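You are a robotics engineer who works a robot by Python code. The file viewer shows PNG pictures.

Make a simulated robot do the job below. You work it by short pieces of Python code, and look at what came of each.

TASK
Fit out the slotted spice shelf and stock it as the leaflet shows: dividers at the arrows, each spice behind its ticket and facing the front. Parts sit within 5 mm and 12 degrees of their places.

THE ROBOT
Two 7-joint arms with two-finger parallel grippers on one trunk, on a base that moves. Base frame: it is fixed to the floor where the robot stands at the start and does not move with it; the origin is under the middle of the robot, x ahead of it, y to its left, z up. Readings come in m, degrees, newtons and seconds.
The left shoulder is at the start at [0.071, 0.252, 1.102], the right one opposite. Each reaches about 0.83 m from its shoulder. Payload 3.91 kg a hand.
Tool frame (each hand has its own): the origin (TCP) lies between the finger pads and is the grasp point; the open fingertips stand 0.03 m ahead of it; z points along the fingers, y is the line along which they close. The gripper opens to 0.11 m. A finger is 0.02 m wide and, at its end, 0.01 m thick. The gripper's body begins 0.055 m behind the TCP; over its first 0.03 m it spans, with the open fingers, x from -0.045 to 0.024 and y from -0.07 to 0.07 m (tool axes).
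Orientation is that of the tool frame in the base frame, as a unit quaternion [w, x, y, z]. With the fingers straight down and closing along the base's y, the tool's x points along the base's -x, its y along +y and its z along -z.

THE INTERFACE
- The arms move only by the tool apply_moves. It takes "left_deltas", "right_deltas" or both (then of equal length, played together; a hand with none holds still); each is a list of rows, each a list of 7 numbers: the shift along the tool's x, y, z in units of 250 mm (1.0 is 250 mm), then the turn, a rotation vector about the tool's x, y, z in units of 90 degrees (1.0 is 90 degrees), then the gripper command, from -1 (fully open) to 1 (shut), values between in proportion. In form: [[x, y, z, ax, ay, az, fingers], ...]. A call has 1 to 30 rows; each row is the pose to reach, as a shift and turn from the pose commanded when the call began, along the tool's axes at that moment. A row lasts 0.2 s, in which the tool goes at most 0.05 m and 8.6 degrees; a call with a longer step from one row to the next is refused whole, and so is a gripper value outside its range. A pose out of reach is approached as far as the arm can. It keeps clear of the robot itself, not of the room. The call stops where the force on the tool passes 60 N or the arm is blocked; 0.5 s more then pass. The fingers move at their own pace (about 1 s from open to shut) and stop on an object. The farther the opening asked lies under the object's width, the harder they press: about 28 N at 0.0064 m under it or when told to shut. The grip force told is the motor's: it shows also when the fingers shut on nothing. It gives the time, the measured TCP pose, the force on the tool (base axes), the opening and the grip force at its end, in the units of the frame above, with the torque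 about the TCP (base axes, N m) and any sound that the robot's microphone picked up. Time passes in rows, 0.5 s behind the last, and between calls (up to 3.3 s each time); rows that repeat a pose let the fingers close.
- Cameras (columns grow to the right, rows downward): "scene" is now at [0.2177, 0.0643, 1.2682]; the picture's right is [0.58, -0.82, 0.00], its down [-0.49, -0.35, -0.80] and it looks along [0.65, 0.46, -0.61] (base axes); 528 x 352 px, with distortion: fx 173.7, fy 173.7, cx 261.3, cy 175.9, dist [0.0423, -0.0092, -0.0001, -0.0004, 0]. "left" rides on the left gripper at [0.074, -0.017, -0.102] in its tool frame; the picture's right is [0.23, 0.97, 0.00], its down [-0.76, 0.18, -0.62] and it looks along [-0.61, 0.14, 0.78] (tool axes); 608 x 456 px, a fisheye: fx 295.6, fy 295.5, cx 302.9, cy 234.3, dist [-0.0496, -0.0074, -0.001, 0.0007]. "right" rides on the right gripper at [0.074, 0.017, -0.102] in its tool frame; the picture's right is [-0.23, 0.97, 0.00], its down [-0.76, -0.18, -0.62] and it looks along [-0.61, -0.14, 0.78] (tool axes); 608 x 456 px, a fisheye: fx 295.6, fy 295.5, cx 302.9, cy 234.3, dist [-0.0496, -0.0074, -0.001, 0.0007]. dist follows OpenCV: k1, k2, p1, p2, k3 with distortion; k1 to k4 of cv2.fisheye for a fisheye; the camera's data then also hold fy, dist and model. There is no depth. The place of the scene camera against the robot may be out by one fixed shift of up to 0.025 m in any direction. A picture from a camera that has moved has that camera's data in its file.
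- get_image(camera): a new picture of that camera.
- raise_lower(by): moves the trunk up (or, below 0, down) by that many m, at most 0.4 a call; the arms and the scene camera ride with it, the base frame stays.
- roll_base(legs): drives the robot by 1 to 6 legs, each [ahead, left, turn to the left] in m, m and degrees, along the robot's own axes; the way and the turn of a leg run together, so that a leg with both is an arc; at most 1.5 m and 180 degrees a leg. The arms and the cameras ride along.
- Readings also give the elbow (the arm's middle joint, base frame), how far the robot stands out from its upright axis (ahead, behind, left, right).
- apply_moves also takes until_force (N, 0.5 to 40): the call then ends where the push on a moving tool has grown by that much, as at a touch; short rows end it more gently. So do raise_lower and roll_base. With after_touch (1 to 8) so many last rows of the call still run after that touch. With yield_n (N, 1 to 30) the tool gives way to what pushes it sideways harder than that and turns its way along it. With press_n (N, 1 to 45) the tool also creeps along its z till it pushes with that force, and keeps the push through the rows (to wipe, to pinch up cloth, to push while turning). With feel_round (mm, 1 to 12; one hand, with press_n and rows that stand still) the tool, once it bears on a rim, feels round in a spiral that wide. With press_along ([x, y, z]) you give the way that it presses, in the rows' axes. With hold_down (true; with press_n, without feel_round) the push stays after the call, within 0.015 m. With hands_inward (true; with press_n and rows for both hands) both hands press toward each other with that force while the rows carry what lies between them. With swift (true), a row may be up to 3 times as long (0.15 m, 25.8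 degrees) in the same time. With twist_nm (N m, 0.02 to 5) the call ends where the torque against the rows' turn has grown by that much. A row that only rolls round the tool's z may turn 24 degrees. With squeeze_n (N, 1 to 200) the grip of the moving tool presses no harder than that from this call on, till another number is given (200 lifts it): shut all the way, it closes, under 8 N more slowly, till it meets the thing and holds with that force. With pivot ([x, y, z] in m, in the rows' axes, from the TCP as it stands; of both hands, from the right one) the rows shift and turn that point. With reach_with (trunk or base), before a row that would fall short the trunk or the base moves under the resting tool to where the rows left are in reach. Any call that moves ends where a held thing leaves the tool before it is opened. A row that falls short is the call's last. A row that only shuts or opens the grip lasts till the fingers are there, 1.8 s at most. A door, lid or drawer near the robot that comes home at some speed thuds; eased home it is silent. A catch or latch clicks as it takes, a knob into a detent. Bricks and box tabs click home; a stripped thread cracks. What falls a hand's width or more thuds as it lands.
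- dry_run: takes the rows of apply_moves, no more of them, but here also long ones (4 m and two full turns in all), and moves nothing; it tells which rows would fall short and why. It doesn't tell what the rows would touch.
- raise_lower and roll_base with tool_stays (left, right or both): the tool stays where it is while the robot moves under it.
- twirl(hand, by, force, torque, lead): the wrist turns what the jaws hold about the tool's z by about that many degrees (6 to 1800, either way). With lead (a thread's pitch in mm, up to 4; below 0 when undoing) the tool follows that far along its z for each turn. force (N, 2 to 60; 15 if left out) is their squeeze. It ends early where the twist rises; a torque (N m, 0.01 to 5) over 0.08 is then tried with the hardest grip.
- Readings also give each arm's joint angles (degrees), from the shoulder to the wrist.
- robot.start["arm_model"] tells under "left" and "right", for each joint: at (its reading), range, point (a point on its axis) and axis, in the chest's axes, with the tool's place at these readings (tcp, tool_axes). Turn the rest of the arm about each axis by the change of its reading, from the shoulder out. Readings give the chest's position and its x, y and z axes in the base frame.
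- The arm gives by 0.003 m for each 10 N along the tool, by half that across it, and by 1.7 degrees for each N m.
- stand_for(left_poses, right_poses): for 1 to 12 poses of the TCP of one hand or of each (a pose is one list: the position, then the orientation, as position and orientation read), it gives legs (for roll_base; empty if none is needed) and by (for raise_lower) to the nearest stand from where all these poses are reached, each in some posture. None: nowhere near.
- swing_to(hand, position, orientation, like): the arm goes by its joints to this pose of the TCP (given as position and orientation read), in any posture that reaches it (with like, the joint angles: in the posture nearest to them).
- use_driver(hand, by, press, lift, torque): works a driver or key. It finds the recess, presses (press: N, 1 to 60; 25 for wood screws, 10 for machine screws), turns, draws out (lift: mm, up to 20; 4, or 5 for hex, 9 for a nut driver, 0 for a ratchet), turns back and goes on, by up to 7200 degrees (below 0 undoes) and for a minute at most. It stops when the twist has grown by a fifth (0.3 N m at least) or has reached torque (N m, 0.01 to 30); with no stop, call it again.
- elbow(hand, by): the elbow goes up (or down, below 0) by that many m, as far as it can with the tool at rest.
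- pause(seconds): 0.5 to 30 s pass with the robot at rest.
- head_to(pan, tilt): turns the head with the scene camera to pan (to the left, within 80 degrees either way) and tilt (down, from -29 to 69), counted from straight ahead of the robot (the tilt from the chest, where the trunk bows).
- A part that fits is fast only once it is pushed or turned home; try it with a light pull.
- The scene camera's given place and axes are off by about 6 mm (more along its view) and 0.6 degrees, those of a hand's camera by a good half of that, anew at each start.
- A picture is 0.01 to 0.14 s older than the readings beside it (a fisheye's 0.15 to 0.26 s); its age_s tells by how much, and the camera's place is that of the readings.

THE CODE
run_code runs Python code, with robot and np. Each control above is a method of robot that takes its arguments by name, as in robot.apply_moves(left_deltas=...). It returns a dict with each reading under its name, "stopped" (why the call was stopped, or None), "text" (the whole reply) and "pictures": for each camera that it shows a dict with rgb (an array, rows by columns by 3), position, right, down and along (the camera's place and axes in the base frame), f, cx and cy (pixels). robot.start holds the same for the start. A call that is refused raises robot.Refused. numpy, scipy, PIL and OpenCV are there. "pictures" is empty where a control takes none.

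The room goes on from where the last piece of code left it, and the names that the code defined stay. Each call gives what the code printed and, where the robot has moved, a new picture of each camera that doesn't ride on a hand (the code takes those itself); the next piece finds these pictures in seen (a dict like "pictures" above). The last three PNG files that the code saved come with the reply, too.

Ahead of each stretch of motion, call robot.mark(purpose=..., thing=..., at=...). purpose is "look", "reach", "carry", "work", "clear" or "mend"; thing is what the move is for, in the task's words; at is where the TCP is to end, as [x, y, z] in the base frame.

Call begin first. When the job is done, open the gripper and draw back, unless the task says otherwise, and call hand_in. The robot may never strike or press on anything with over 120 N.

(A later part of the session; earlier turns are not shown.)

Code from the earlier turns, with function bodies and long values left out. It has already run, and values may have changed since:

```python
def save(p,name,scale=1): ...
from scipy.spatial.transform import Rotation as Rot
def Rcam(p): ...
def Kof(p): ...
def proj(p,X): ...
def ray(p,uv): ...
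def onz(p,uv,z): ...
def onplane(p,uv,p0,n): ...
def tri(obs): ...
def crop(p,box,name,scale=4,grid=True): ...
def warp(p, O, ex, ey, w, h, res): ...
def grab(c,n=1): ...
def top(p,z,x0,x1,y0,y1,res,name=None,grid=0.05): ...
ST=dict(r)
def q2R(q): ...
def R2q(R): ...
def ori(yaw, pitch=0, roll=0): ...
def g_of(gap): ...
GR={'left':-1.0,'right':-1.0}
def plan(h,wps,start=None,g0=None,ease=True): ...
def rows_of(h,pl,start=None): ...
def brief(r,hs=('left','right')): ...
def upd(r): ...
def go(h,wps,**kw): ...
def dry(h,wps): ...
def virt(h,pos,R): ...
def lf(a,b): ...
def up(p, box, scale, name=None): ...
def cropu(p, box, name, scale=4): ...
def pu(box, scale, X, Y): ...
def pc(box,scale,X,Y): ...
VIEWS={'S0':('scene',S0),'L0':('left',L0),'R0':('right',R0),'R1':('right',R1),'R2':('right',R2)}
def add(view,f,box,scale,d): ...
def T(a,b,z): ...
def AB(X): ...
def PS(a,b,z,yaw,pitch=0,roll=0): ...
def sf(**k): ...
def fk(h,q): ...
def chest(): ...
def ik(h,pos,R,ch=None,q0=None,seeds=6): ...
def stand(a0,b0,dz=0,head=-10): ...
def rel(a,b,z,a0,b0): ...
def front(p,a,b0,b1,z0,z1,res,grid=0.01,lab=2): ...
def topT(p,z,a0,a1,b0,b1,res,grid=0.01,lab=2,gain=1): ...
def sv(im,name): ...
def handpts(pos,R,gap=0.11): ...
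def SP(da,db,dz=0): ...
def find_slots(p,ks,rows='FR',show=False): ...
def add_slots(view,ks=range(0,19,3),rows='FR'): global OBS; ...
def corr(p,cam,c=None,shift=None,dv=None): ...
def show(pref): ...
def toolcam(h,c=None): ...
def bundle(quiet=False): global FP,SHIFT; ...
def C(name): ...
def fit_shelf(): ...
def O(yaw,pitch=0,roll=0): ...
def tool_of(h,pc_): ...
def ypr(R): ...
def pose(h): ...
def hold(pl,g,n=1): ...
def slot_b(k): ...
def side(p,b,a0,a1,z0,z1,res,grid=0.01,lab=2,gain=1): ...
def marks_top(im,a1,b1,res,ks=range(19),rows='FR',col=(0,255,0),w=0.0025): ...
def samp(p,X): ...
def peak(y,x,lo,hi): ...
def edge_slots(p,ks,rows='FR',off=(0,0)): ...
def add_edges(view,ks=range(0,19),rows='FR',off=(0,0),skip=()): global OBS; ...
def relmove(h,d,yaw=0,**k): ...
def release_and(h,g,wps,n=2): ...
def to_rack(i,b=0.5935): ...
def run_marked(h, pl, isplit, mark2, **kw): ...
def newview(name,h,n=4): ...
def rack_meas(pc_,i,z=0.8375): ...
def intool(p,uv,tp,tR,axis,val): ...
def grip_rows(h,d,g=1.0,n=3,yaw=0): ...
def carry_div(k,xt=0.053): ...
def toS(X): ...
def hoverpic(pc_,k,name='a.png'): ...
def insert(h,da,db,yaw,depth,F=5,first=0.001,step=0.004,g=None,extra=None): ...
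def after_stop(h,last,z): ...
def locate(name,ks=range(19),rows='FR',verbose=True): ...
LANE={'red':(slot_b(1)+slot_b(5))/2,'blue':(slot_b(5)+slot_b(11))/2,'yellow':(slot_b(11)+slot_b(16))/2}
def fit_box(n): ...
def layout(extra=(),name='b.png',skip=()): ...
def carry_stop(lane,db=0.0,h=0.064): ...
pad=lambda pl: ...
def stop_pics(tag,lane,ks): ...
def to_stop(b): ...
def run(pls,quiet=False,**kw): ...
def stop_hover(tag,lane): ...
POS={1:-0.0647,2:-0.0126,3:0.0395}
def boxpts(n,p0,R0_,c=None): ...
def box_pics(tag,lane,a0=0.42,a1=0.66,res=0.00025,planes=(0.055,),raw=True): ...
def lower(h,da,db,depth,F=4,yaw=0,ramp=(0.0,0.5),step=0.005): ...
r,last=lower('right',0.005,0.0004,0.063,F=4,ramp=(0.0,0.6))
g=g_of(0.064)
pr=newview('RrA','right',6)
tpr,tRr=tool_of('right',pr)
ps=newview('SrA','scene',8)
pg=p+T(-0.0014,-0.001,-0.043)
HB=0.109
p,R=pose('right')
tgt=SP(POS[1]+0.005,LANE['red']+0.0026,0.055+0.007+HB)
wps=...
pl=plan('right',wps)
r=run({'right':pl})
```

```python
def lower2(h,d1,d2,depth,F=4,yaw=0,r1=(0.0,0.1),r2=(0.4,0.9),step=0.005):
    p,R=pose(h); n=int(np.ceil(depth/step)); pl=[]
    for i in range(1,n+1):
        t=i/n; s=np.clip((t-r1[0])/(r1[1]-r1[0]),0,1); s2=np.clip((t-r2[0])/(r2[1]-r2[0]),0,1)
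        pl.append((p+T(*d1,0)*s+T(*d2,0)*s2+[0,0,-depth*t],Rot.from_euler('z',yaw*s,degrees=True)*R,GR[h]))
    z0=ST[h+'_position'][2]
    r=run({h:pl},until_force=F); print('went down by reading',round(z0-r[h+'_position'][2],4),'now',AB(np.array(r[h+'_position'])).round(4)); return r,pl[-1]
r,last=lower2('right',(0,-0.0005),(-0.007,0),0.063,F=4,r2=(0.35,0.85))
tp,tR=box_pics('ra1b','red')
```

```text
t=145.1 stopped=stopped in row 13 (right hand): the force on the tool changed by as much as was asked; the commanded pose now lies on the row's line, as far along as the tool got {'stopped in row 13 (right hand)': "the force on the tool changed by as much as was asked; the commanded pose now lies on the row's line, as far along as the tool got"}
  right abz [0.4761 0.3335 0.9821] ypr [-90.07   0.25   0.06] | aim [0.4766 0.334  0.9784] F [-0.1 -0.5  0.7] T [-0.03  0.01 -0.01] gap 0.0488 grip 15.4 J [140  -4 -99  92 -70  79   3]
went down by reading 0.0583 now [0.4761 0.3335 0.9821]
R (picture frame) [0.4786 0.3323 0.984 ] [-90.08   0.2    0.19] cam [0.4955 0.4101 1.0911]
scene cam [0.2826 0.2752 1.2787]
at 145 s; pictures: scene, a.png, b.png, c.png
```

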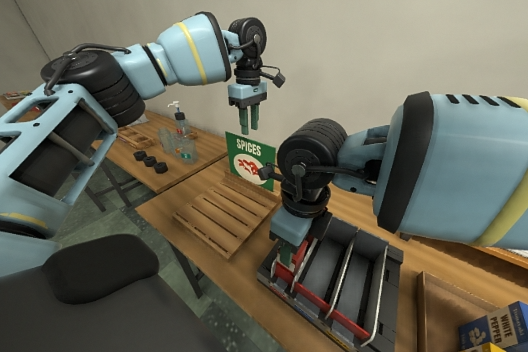

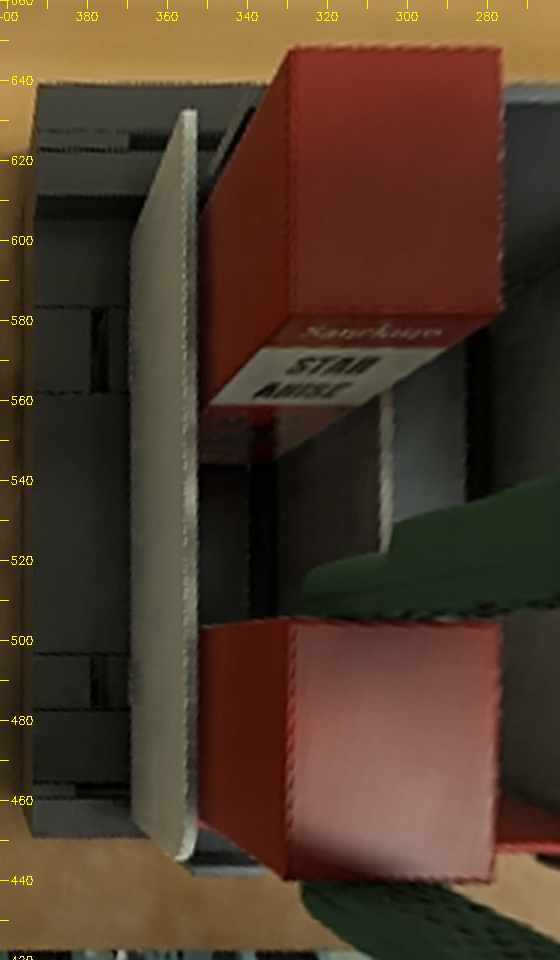

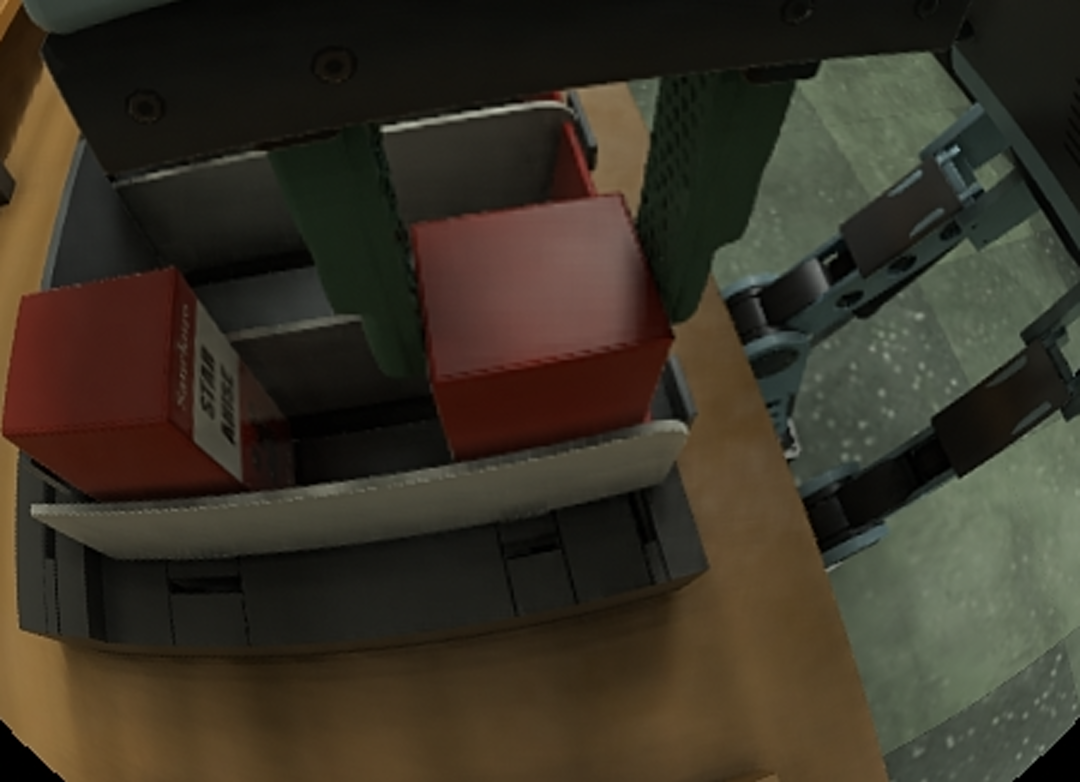

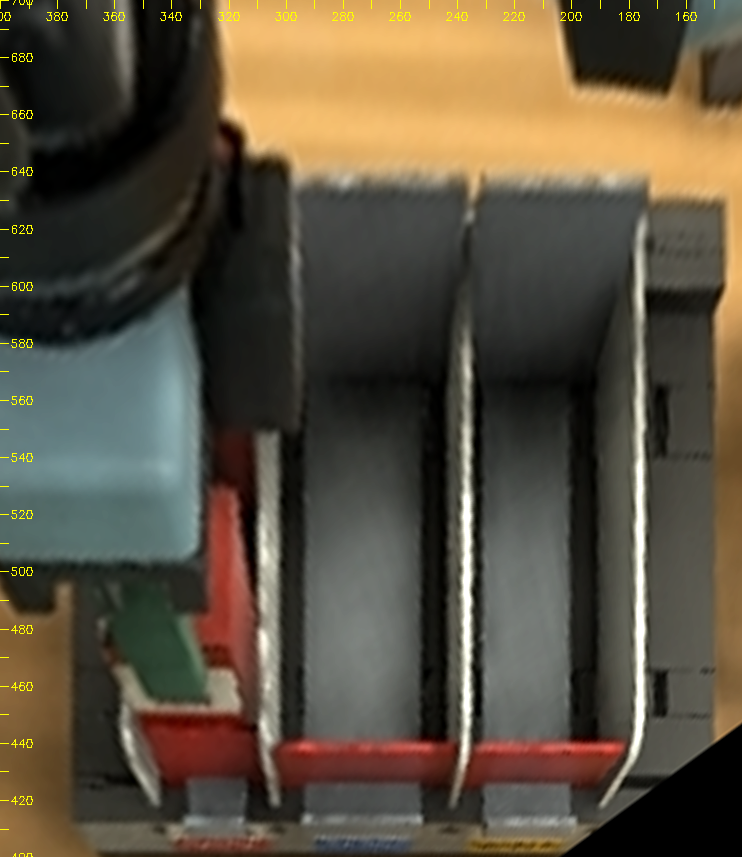

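```python
after_stop('right',last,0.982)
p,R=pose('right')
robot.mark(purpose='clear',thing='red STAR ANISE box',at=[float(x) for x in p+[0,0,0.03]])
tgt=T(0.648,-0.0915,1.0)
pl=release_and('right',g_of(0.064),[dict(p=p+[0,0,0.045],v=0.03,blend=0.02),dict(p=T(0.62,-0.02,1.025),R=O(-96),g=g_of(0.052),blend=0.04),dict(p=tgt,v=0.035)],n=2)
print(len(pl)); print(np.array([AB(x[0]) for x in pl]).round(3))
run({'right':pl[:2]},quiet=True)
robot.mark(purpose='reach',thing='red STAR ANISE box',at=[float(x) for x in T(0.648,-0.0915,0.926)])
r=run({'right':pl[2:]})
pr=newview('RrC','right',6); tpr,tRr=tool_of('right',pr); print(AB(tpr),ypr(tRr),AB(pr['position']))
sv(np.hstack([topT(pr,0.919,0.56,0.72,-0.16,-0.03,0.00025,gain=1.3),topT(pr,0.9635,0.56,0.72,-0.16,-0.03,0.00025,gain=1.3)]),'a.png')
up(VIEWS['RrC'][1],(80,130,530,456),2.4,'b.png')
ps=newview('SrC','scene',8); sv(topT(ps,0.9674,0.42,0.68,0.14,0.40,0.00035,gain=1.3),'c.png')
```

```text
16
[[ 0.477  0.334  0.982]
 [ 0.477  0.334  0.982]
 [ 0.477  0.334  0.997]
 [ 0.48   0.326  1.025]
 [ 0.495  0.288  1.027]
 [ 0.511  0.25   1.027]
 [ 0.526  0.211  1.026]
 [ 0.542  0.172  1.026]
 [ 0.558  0.134  1.026]
 [ 0.573  0.095  1.026]
 [ 0.589  0.057  1.025]
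 [ 0.605  0.018  1.025]
 [ 0.619 -0.018  1.022]
 [ 0.632 -0.05   1.014]
 [ 0.643 -0.079  1.005]
 [ 0.648 -0.091  1.   ]]
t=149.2 stopped=None {}
  right abz [ 0.6467 -0.0931  1.0002] ypr [-95.94   0.27   0.21] | aim [ 0.648  -0.0915  1.    ] F [-0.5  0.6  0.4] T [-0.02 -0.01  0.02] gap 0.0517 grip 0.0 J [ 141   48 -106   87  -76   90  -48]
[ 0.6488 -0.0946  1.0009] [-95.93   0.29   0.02] [ 0.6739 -0.0191  1.1081]
at 149 s; pictures: scene, a.png, b.png, c.png
```

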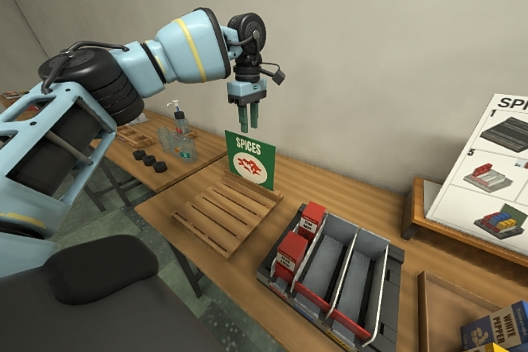

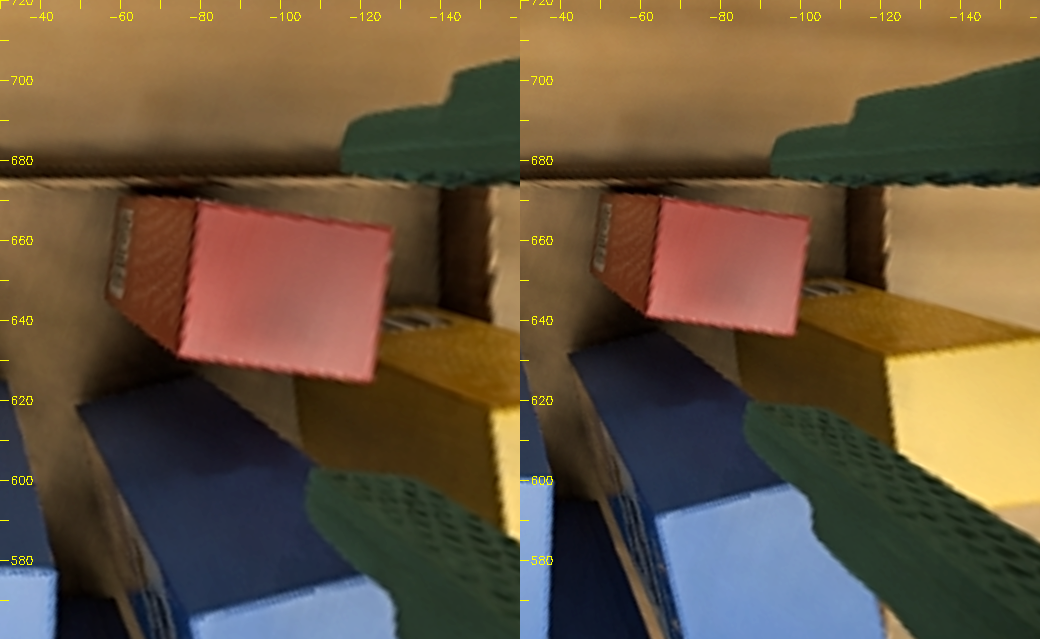

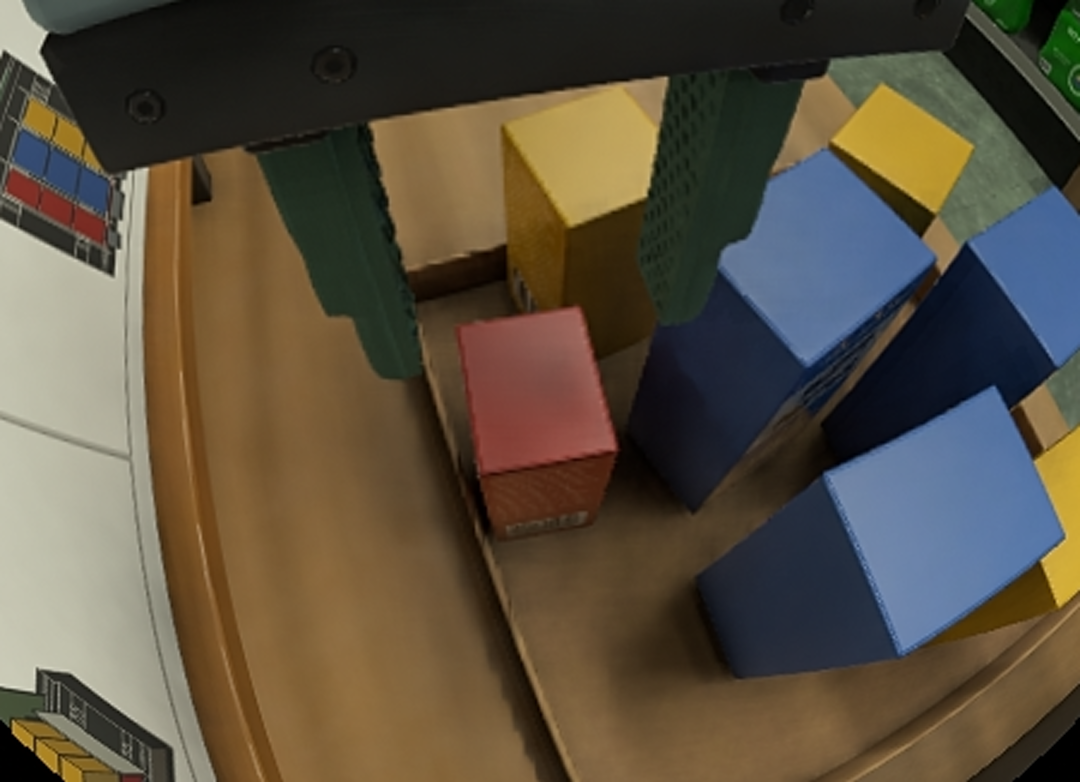

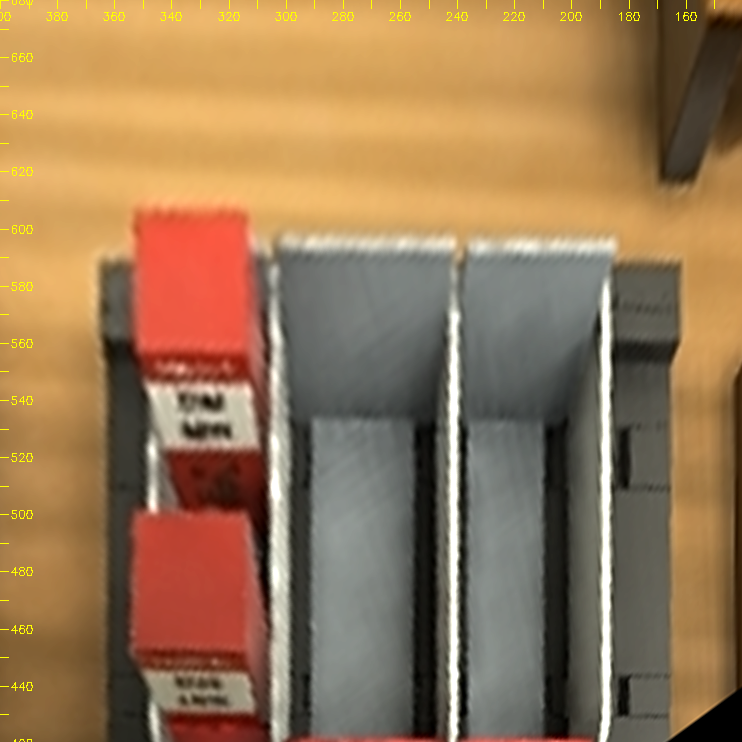

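```python
p,R=pose('right')
pg=p+T(-0.0007,0,-0.0745)
pl=plan('right',[dict(p=pg,R=O(-97.5),v=0.025)])
pl+= [(pg,O(-97.5),GR['right'])]+[(pg,O(-97.5),1.0)]*2
r=run({'right':pl},squeeze_n=16)
HB=0.102
tgt=SP(-0.0137+0.0071,LANE['red'],0.097+0.008+HB); print(AB(tgt))
wps=[dict(p=T(0.650,-0.088,1.098),v=0.04,blend=0.03),dict(p=T(AB(tgt)[0],AB(tgt)[1],1.098),R=O(-180.1),blend=0.015),dict(p=tgt,v=0.02)]
print(np.array([AB(x[0]) for x in plan('right',wps)]).round(3))
dry('right',wps)
pr=newview('RrC2','right',6); up(VIEWS['RrC2'][1],(80,130,530,456),2.4,'b.png')
```

```text
t=151.7 stopped=None {}
  right abz [ 0.6467 -0.0919  0.9252] ypr [-97.66   0.07  -0.09] | aim [ 0.6473 -0.0915  0.9255] F [-0.6 -0.5  0.9] T [ 0.02  0.01 -0.01] gap 0.0387 grip 15.9 J [ 133   49 -108   89  -81   83  -45]
[0.5367 0.3318 1.0774]
[[ 0.648 -0.091  0.946]
 [ 0.648 -0.09   0.984]
 [ 0.649 -0.09   1.022]
 [ 0.649 -0.089  1.06 ]
 [ 0.647 -0.076  1.094]
 [ 0.636 -0.037  1.098]
 [ 0.626  0.001  1.098]
 [ 0.616  0.04   1.098]
 [ 0.605  0.078  1.098]
 [ 0.595  0.117  1.098]
 [ 0.584  0.155  1.098]
 [ 0.574  0.194  1.098]
 [ 0.564  0.232  1.098]
 [ 0.553  0.271  1.098]
 [ 0.543  0.309  1.098]
 [ 0.537  0.332  1.086]
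 [ 0.537  0.332  1.077]]
17 rows: every row is in reach
at 152 s; pictures: scene, b.png
```

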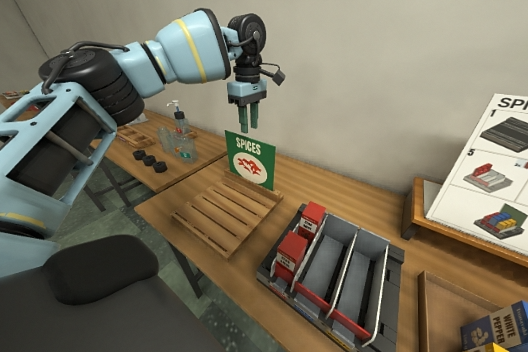

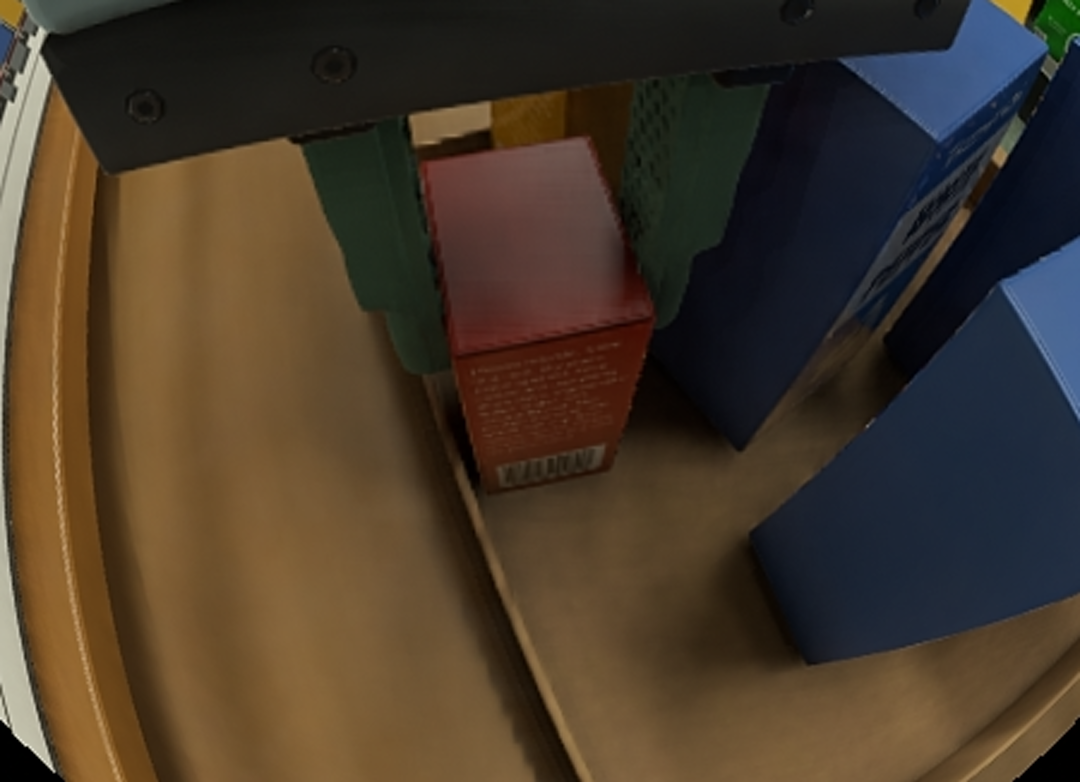

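```python
robot.mark(purpose='carry',thing='red STAR ANISE box',at=[float(x) for x in SP(-0.0137+0.0071,LANE['red'],0.002+HB)])
r=go('right',wps)
tp,tR=box_pics('rc2','red',a0=0.43,a1=0.66,planes=(0.055,0.097))
ps=C('Src2'); sv(np.hstack([topT(ps,0.9674,0.42,0.70,0.26,0.40,0.0003,gain=1.3),topT(ps,0.9754,0.42,0.70,0.26,0.40,0.0003,gain=1.3)]),'c.png')
```

```text
t=155.5 stopped=None {}
  right abz [0.5371 0.3322 1.0787] ypr [179.67  -0.13  -0.22] | aim [0.5367 0.3318 1.0774] F [ 1.1 -0.4 -0.7] T [-0.01 -0.02  0.  ] gap 0.0387 grip 16.1 J [ 155   -7 -105   73  -51   84   73]
R (picture frame) [0.5375 0.3274 1.0781] [179.67  -0.08   0.  ] cam [0.6158 0.3098 1.1848]
scene cam [0.2842 0.2749 1.2743]
at 156 s; pictures: scene, a.png, b.png, c.png
```

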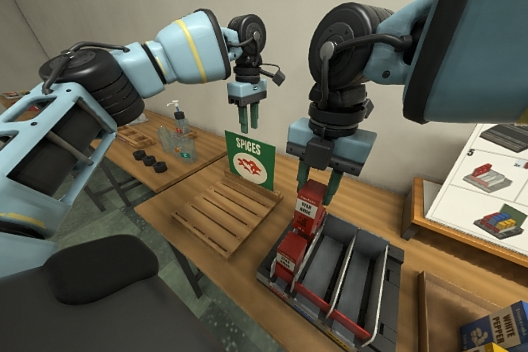

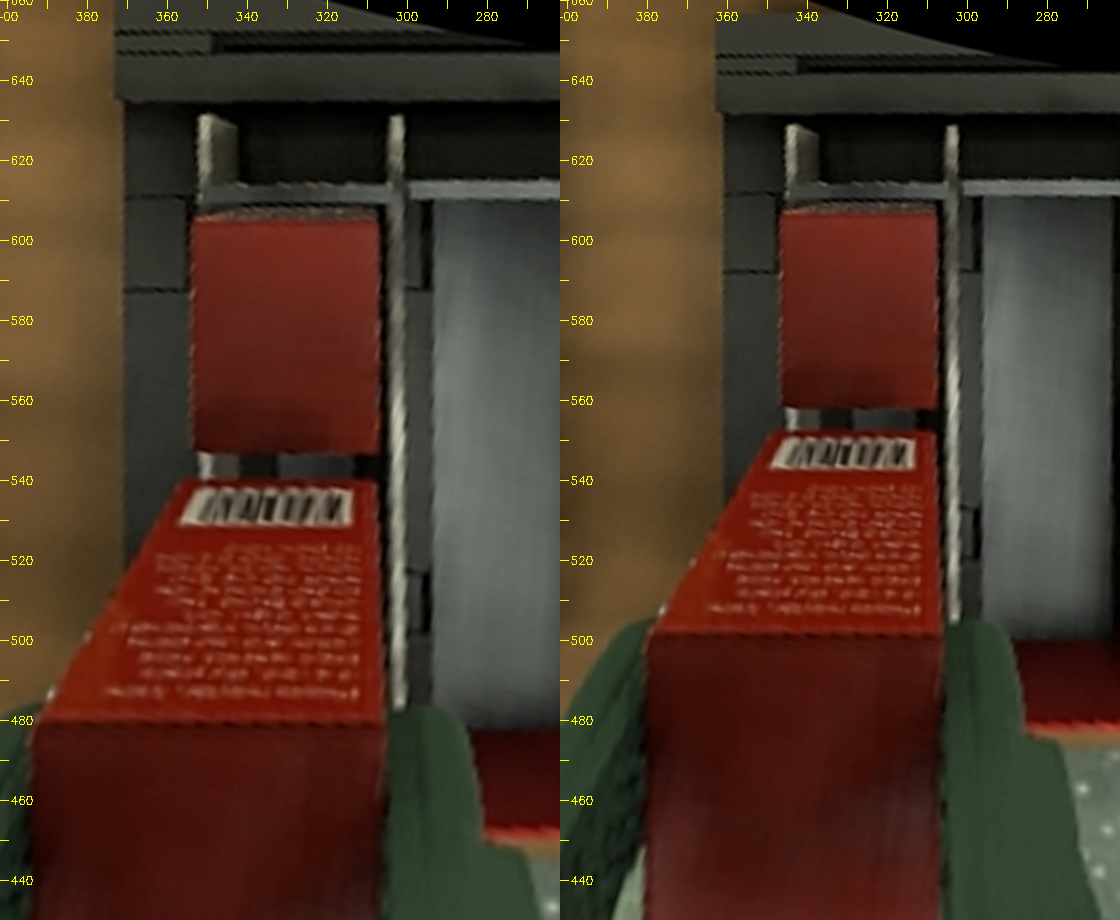

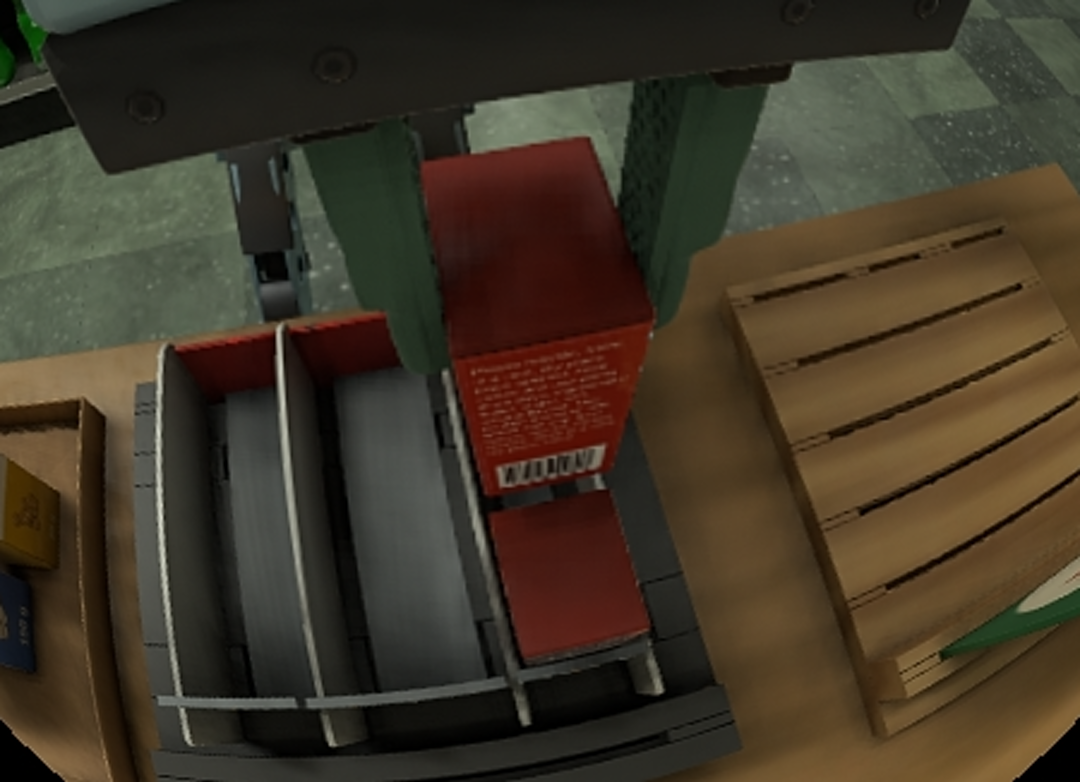

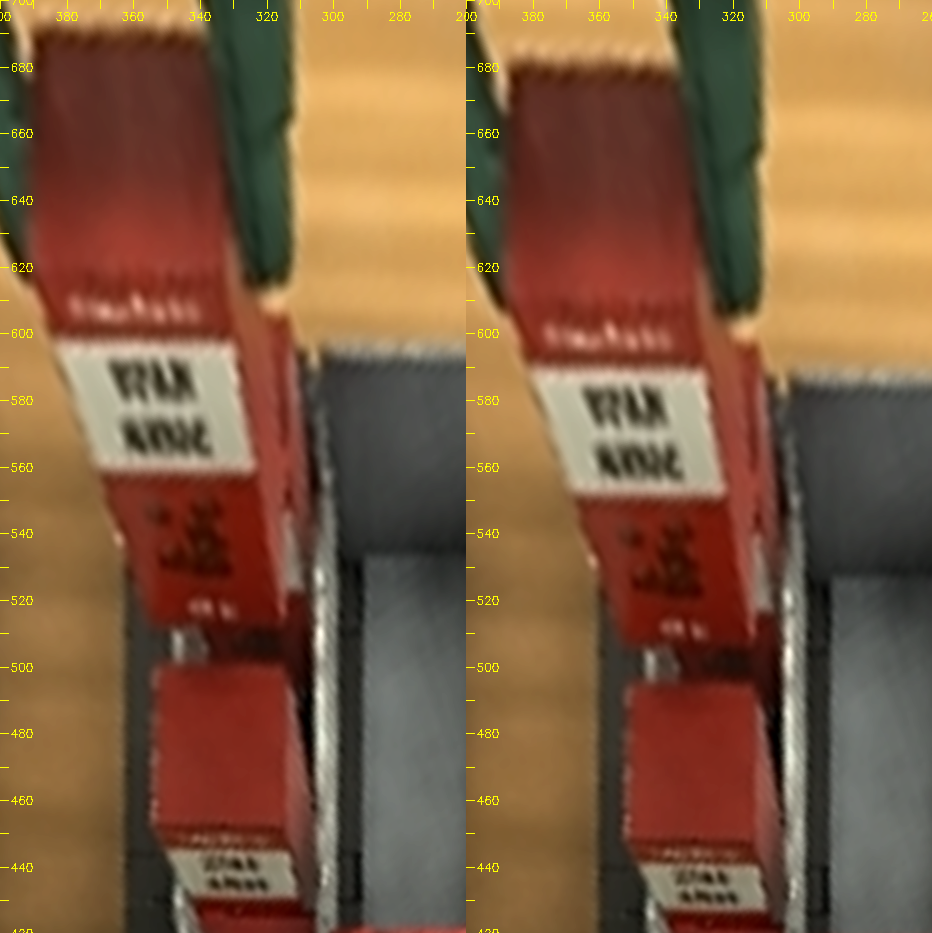

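```python
r,last=lower2('right',(-0.0003,-0.0012),(0,0),0.108,F=4,yaw=0.2,r1=(0,0.05))
tp,tR=box_pics('rc2b','red',a0=0.43,a1=0.66,planes=(0.055,0.097))
ps=C('Src2b'); sv(topT(ps,0.9674,0.42,0.68,0.14,0.40,0.00035,gain=1.3),'c.png')
```

```text
t=160.6 stopped=stopped in row 22 (right hand): the force on the tool changed by as much as was asked; the commanded pose now lies on the row's line, as far along as the tool got {'stopped in row 22 (right hand)': "the force on the tool changed by as much as was asked; the commanded pose now lies on the row's line, as far along as the tool got"}
  right abz [0.5369 0.3304 0.9752] ypr [-179.76   -0.11    0.01] | aim [0.5364 0.3306 0.9694] F [ 0.4 -0.4  1.7] T [ 0.01 -0.04 -0.03] gap 0.0387 grip 15.6 J [ 147   -7 -111   81  -58   73   77]
went down by reading 0.1035 now [0.5369 0.3304 0.9752]
R (picture frame) [0.538  0.3273 0.975 ] [-179.75   -0.02    0.03] cam [0.6163 0.3105 1.0818]
scene cam [0.2839 0.2751 1.2743]
at 161 s; pictures: scene, a.png, b.png, c.png
```

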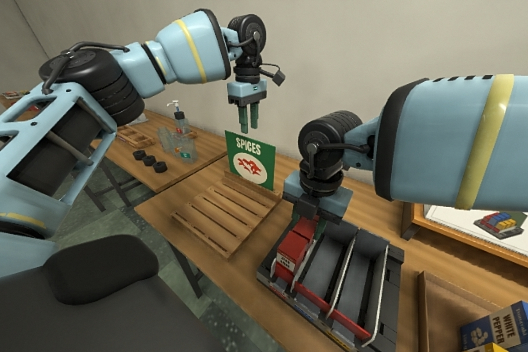

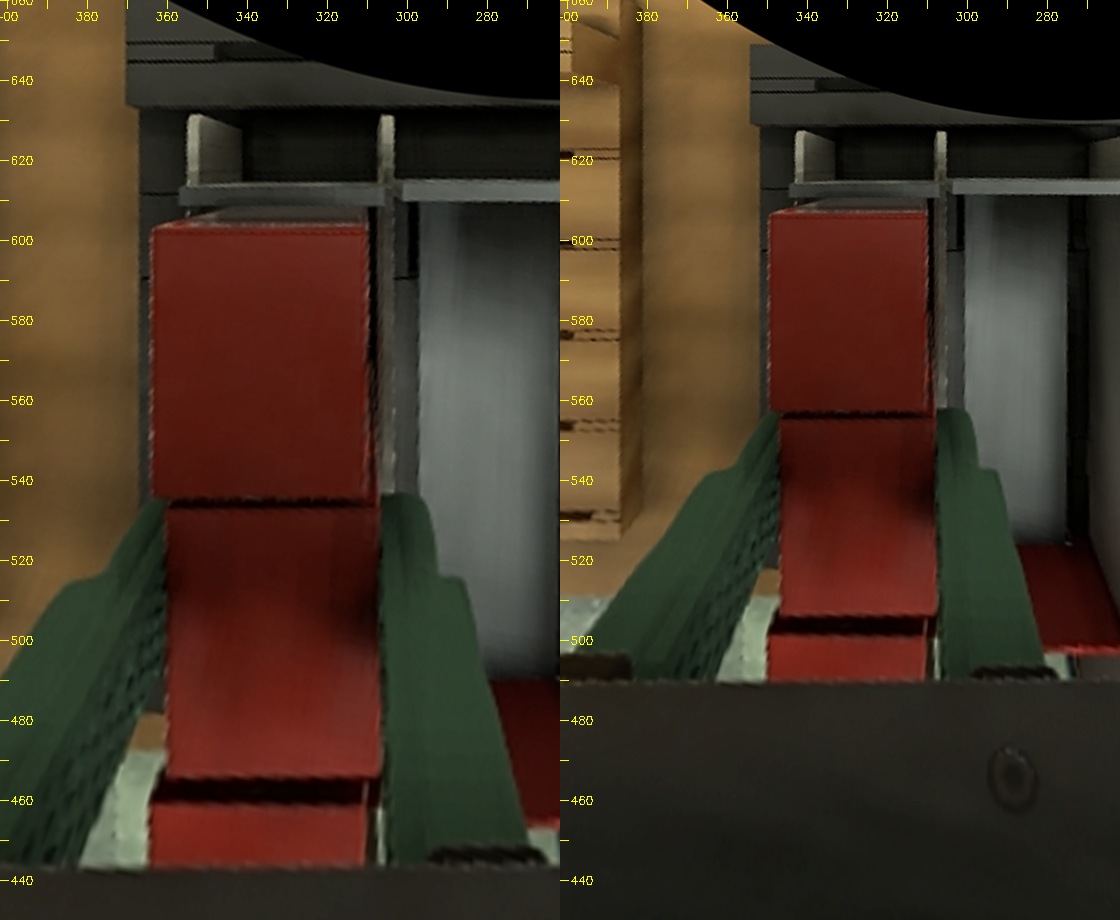

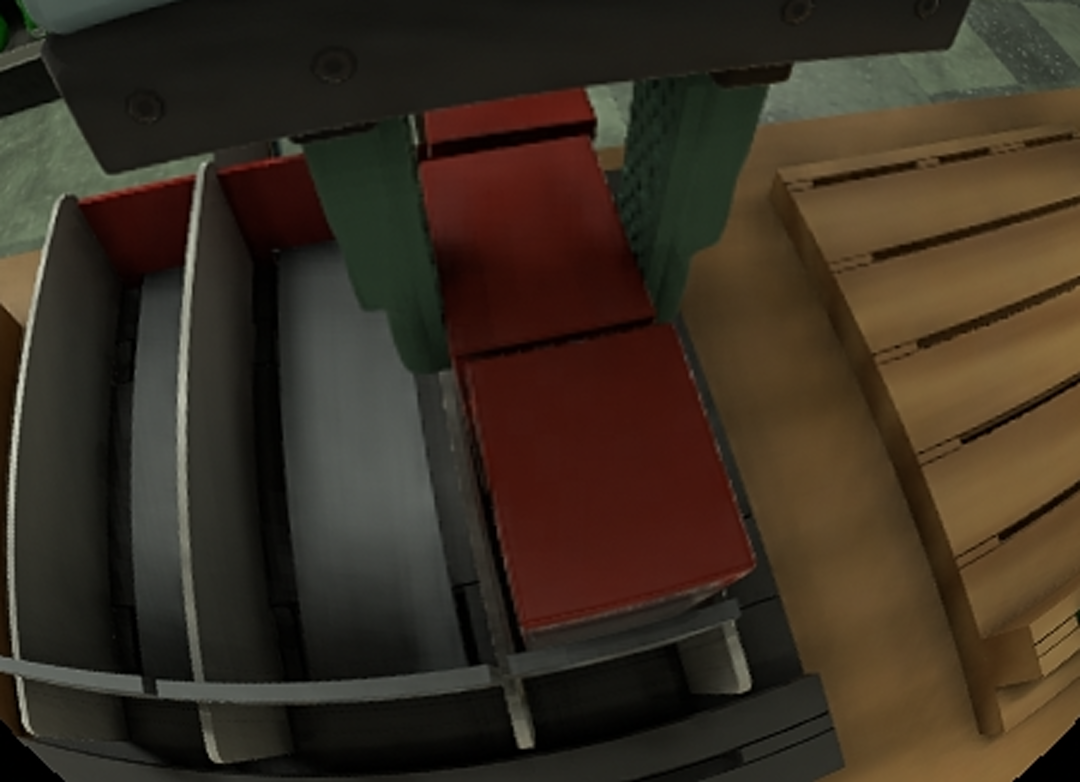

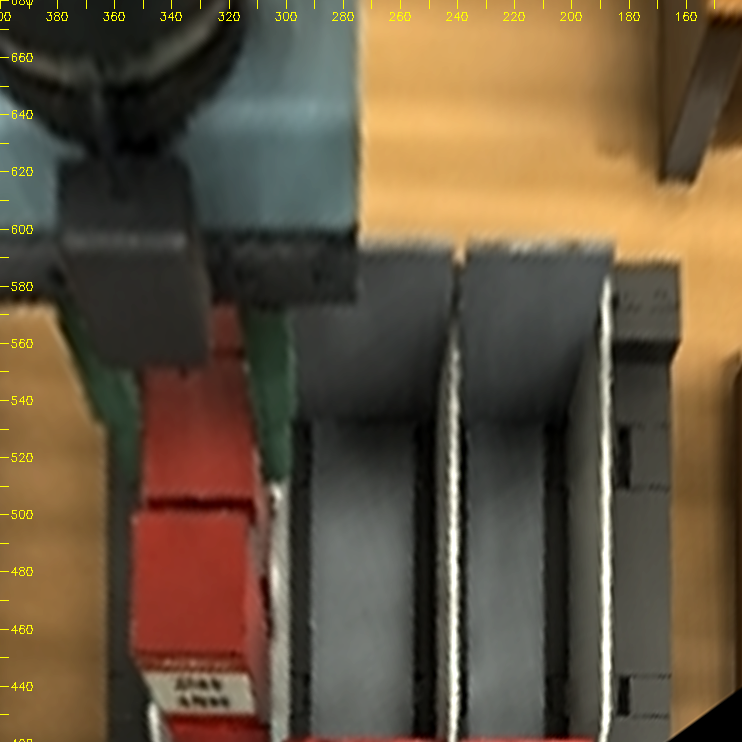

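```python
after_stop('right',last,0.9745)
p,R=pose('right')
robot.mark(purpose='clear',thing='red STAR ANISE box',at=[float(x) for x in p+[0,0,0.04]])
tgt=T(0.5037,0.032,0.998)
pl=release_and('right',g_of(0.054),[dict(p=p+[0,0,0.05],v=0.03,blend=0.015),dict(p=T(0.51,0.08,1.02),R=O(-96),g=g_of(0.062),blend=0.03),dict(p=tgt,R=O(-91.5),v=0.035)],n=2)
print(len(pl)); print(np.array([AB(x[0]) for x in pl]).round(3))
run({'right':pl[:2]},quiet=True)
robot.mark(purpose='reach',thing='yellow GINGER box',at=[float(x) for x in T(0.5037,0.032,0.936)])
r=run({'right':pl[2:]})
def pick_pics(tag,a,b,ztop,z2=0.9635,w=0.07):
    pr=newview('R'+tag,'right',6); tpr,tRr=tool_of('right',pr); print('tool in picture frame',AB(tpr),ypr(tRr),'cam',AB(pr['position']))
    print('window a1,b1',round(a+w,4),round(b+w,4))
    sv(np.hstack([topT(pr,z,a-w,a+w,b-w,b+w,0.00025,gain=1.3) for z in (ztop,z2)]),'a.png')
    up(VIEWS['R'+tag][1],(80,130,530,456),2.4,'b.png'); return tpr,tRr
tp,tR=pick_pics('yA',0.52,0.01,0.934)
ps=newview('SyA','scene',8); sv(topT(ps,0.9674,0.42,0.68,0.14,0.40,0.00035,gain=1.3),'c.png')
```

```text
17
[[0.536 0.331 0.974]
 [0.536 0.331 0.974]
 [0.536 0.331 0.99 ]
 [0.536 0.329 1.018]
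 [0.534 0.306 1.024]
 [0.531 0.284 1.024]
 [0.529 0.262 1.023]
 [0.527 0.239 1.023]
 [0.524 0.217 1.022]
 [0.522 0.194 1.022]
 [0.52  0.172 1.022]
 [0.517 0.15  1.021]
 [0.515 0.127 1.021]
 [0.513 0.105 1.02 ]
 [0.509 0.077 1.016]
 [0.505 0.045 1.004]
 [0.504 0.032 0.998]]
t=164.8 stopped=None {}
  right abz [0.5041 0.0315 0.9989] ypr [-91.45   0.25   0.06] | aim [0.5037 0.032  0.998 ] F [ 0.8 -0.5 -0.9] T [ 0.01  0.   -0.01] gap 0.0618 grip 0.0 J [ 146   47 -104  121  -72   85  -18]
tool in picture frame [0.5056 0.0307 0.9989] [-91.53   0.19   0.18] cam [0.5245 0.1081 1.106 ]
window a1,b1 0.59 0.08
at 165 s; pictures: scene, a.png, b.png, c.png
```

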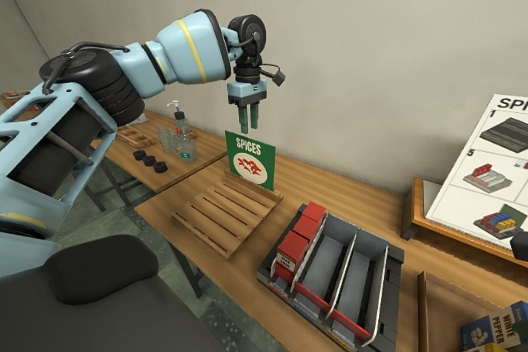

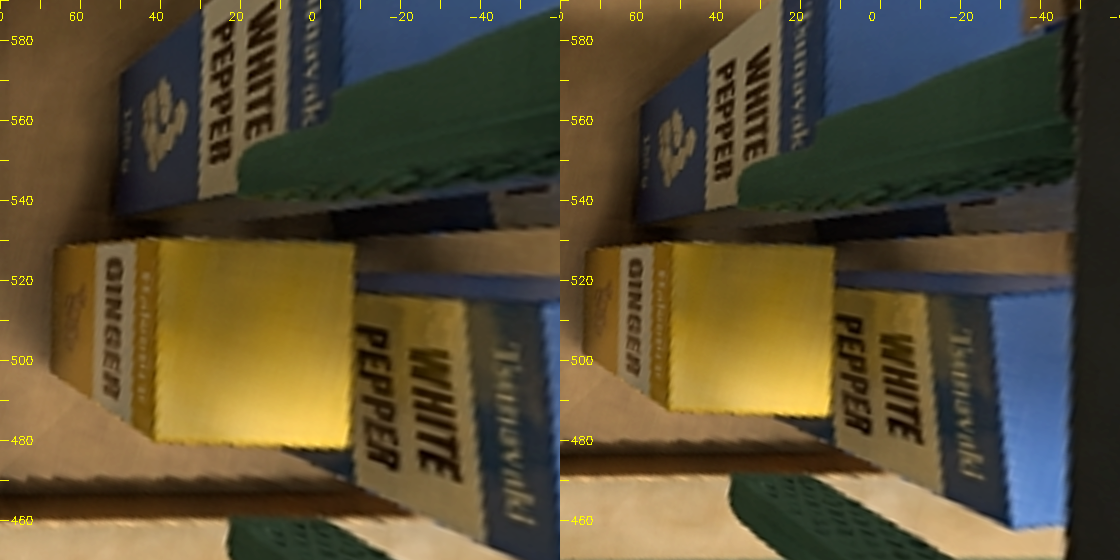

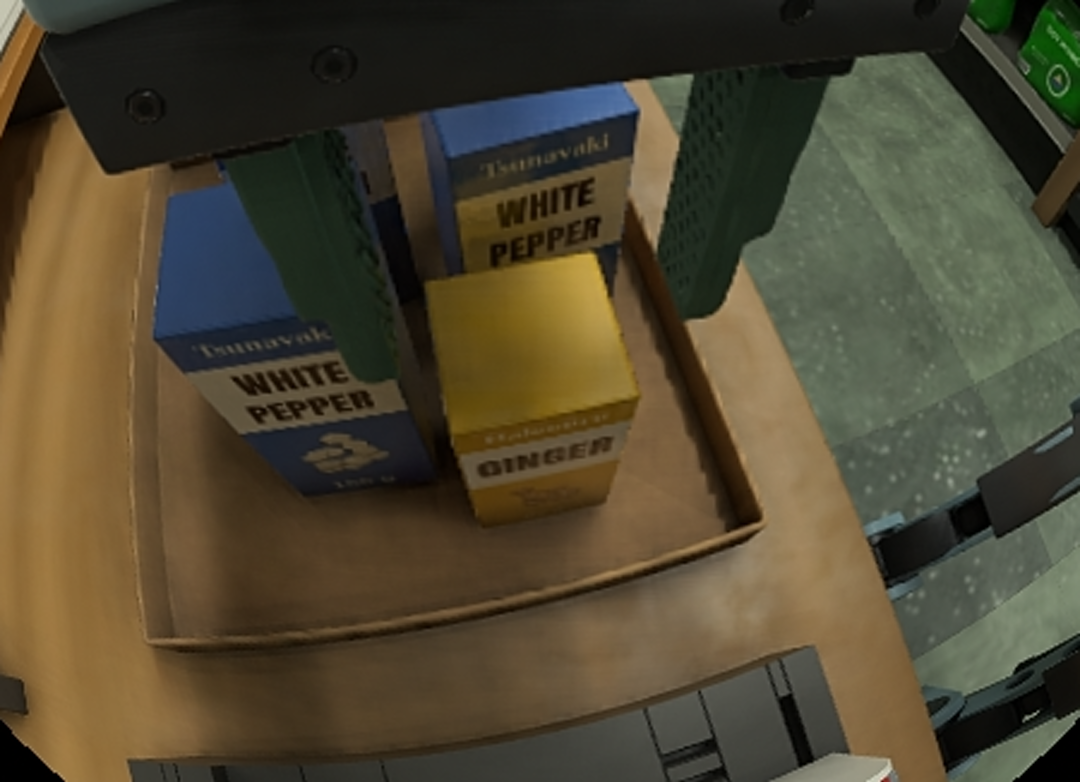

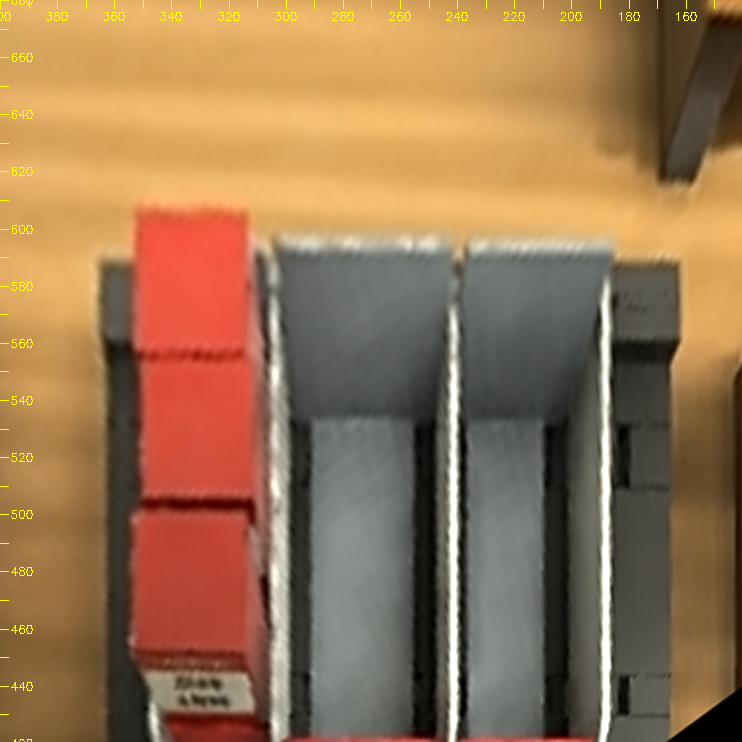

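```python
def pick(da,db,z,yaw,v=0.025,sq=16):
    p,R=pose('right'); pg=p+T(da,db,0); pg[2]=z
    pl=plan('right',[dict(p=pg,R=O(yaw),v=v)])
    pl+=[(pg,O(yaw),GR['right'])]+[(pg,O(yaw),1.0)]*2
    return run({'right':pl},squeeze_n=sq)
r=pick(-0.001,0.0,0.936,-91.5)
HB=0.112; OFF=-0.0147
tgt=SP(POS[3]-0.005+OFF,LANE['yellow'],0.055+0.007+HB); print(AB(tgt))
wps=[dict(p=T(0.502,0.036,1.085),v=0.04,blend=0.03),dict(p=T(AB(tgt)[0]-0.01,AB(tgt)[1],1.075),R=O(-0.1),blend=0.015),dict(p=tgt,v=0.02)]
pl=plan('right',wps)
print(np.array([list(AB(x[0]))+[ypr(x[1])[0]] for x in pl]).round(3))
dry('right',wps)
pr=newview('RyA2','right',6); up(VIEWS['RyA2'][1],(80,130,530,456),2.4,'b.png')
```

```text
t=167.1 stopped=None {}
  right abz [0.5016 0.0324 0.935 ] ypr [-91.45   0.25   0.06] | aim [0.5027 0.032  0.936 ] F [ 0.1 -0.5  0.1] T [-0.02 -0.01  0.  ] gap 0.0511 grip 16.2 J [ 140   47 -109  124  -81   79  -15]
[0.5629 0.2058 1.0444]
[[  0.503   0.033   0.958 -91.5  ]
 [  0.502   0.034   0.997 -91.5  ]
 [  0.502   0.035   1.036 -91.5  ]
 [  0.503   0.04    1.074 -89.03 ]
 [  0.508   0.055   1.083 -81.15 ]
 [  0.512   0.07    1.083 -73.28 ]
 [  0.517   0.084   1.082 -65.41 ]
 [  0.521   0.099   1.081 -57.53 ]
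 [  0.525   0.114   1.08  -49.66 ]
 [  0.53    0.128   1.08  -41.79 ]
 [  0.534   0.143   1.079 -33.92 ]
 [  0.538   0.158   1.078 -26.04 ]
 [  0.543   0.172   1.077 -18.17 ]
 [  0.547   0.187   1.076 -10.3  ]
 [  0.553   0.201   1.072  -2.42 ]
 [  0.56    0.206   1.053  -0.1  ]
 [  0.563   0.206   1.044  -0.1  ]]
17 rows: every row is in reach
at 167 s; pictures: scene, b.png
```

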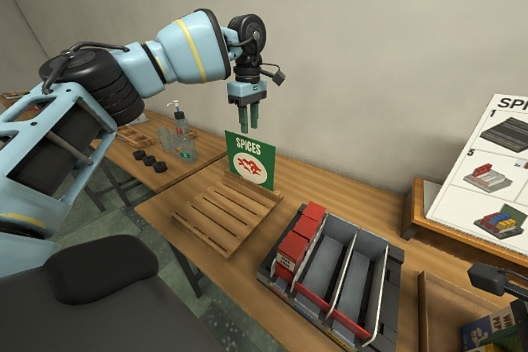

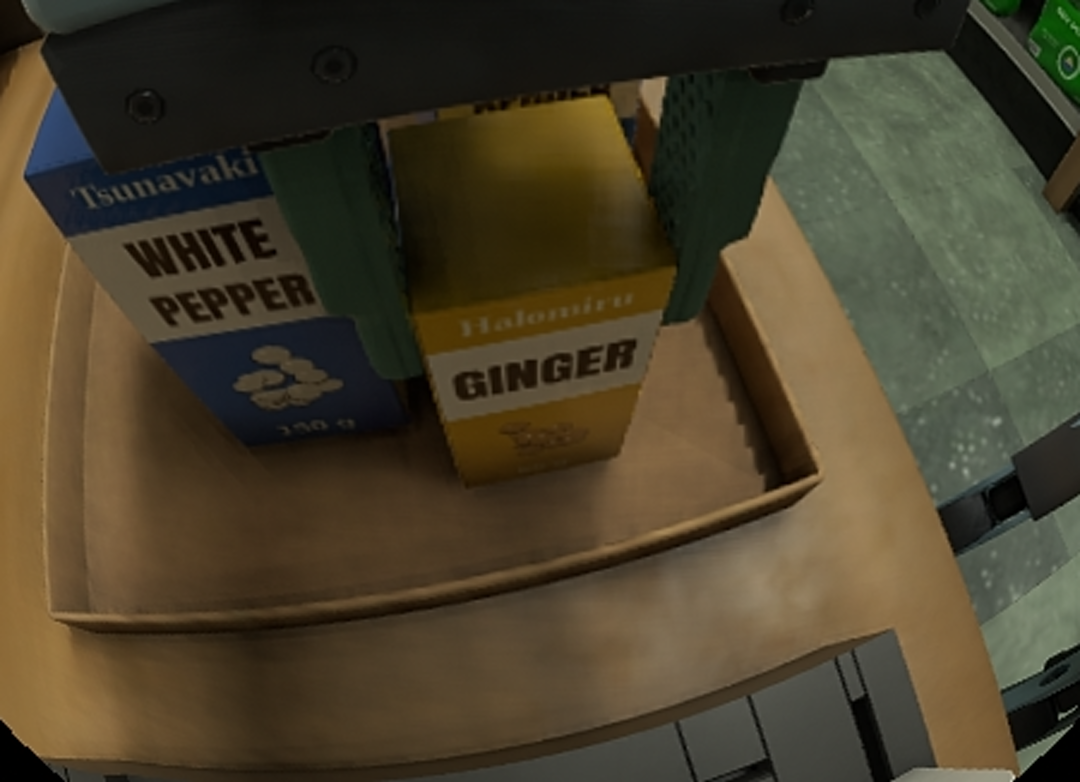

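```python
robot.mark(purpose='carry',thing='yellow GINGER box',at=[float(x) for x in SP(POS[3]+OFF,LANE['yellow'],0.002+HB)])
r=go('right',wps)
tp,tR=box_pics('ya3','yellow',a0=0.43,a1=0.66,planes=(0.055,0.062))
```

```text
t=170.9 stopped=None {}
  right abz [0.5637 0.2042 1.0442] ypr [-0.33  0.12  0.1 ] | aim [0.5629 0.2058 1.0444] F [-0.2 -0.  -1. ] T [0.04 0.02 0.02] gap 0.0508 grip 16.5 J [ 138   16  -90   92  -72   94 -103]
R (picture frame) [0.5634 0.2044 1.0452] [-0.27  0.19 -0.07] cam [0.4856 0.2221 1.1522]
scene cam [0.2836 0.2752 1.2755]
at 171 s; pictures: scene, a.png, b.png, c.png
```

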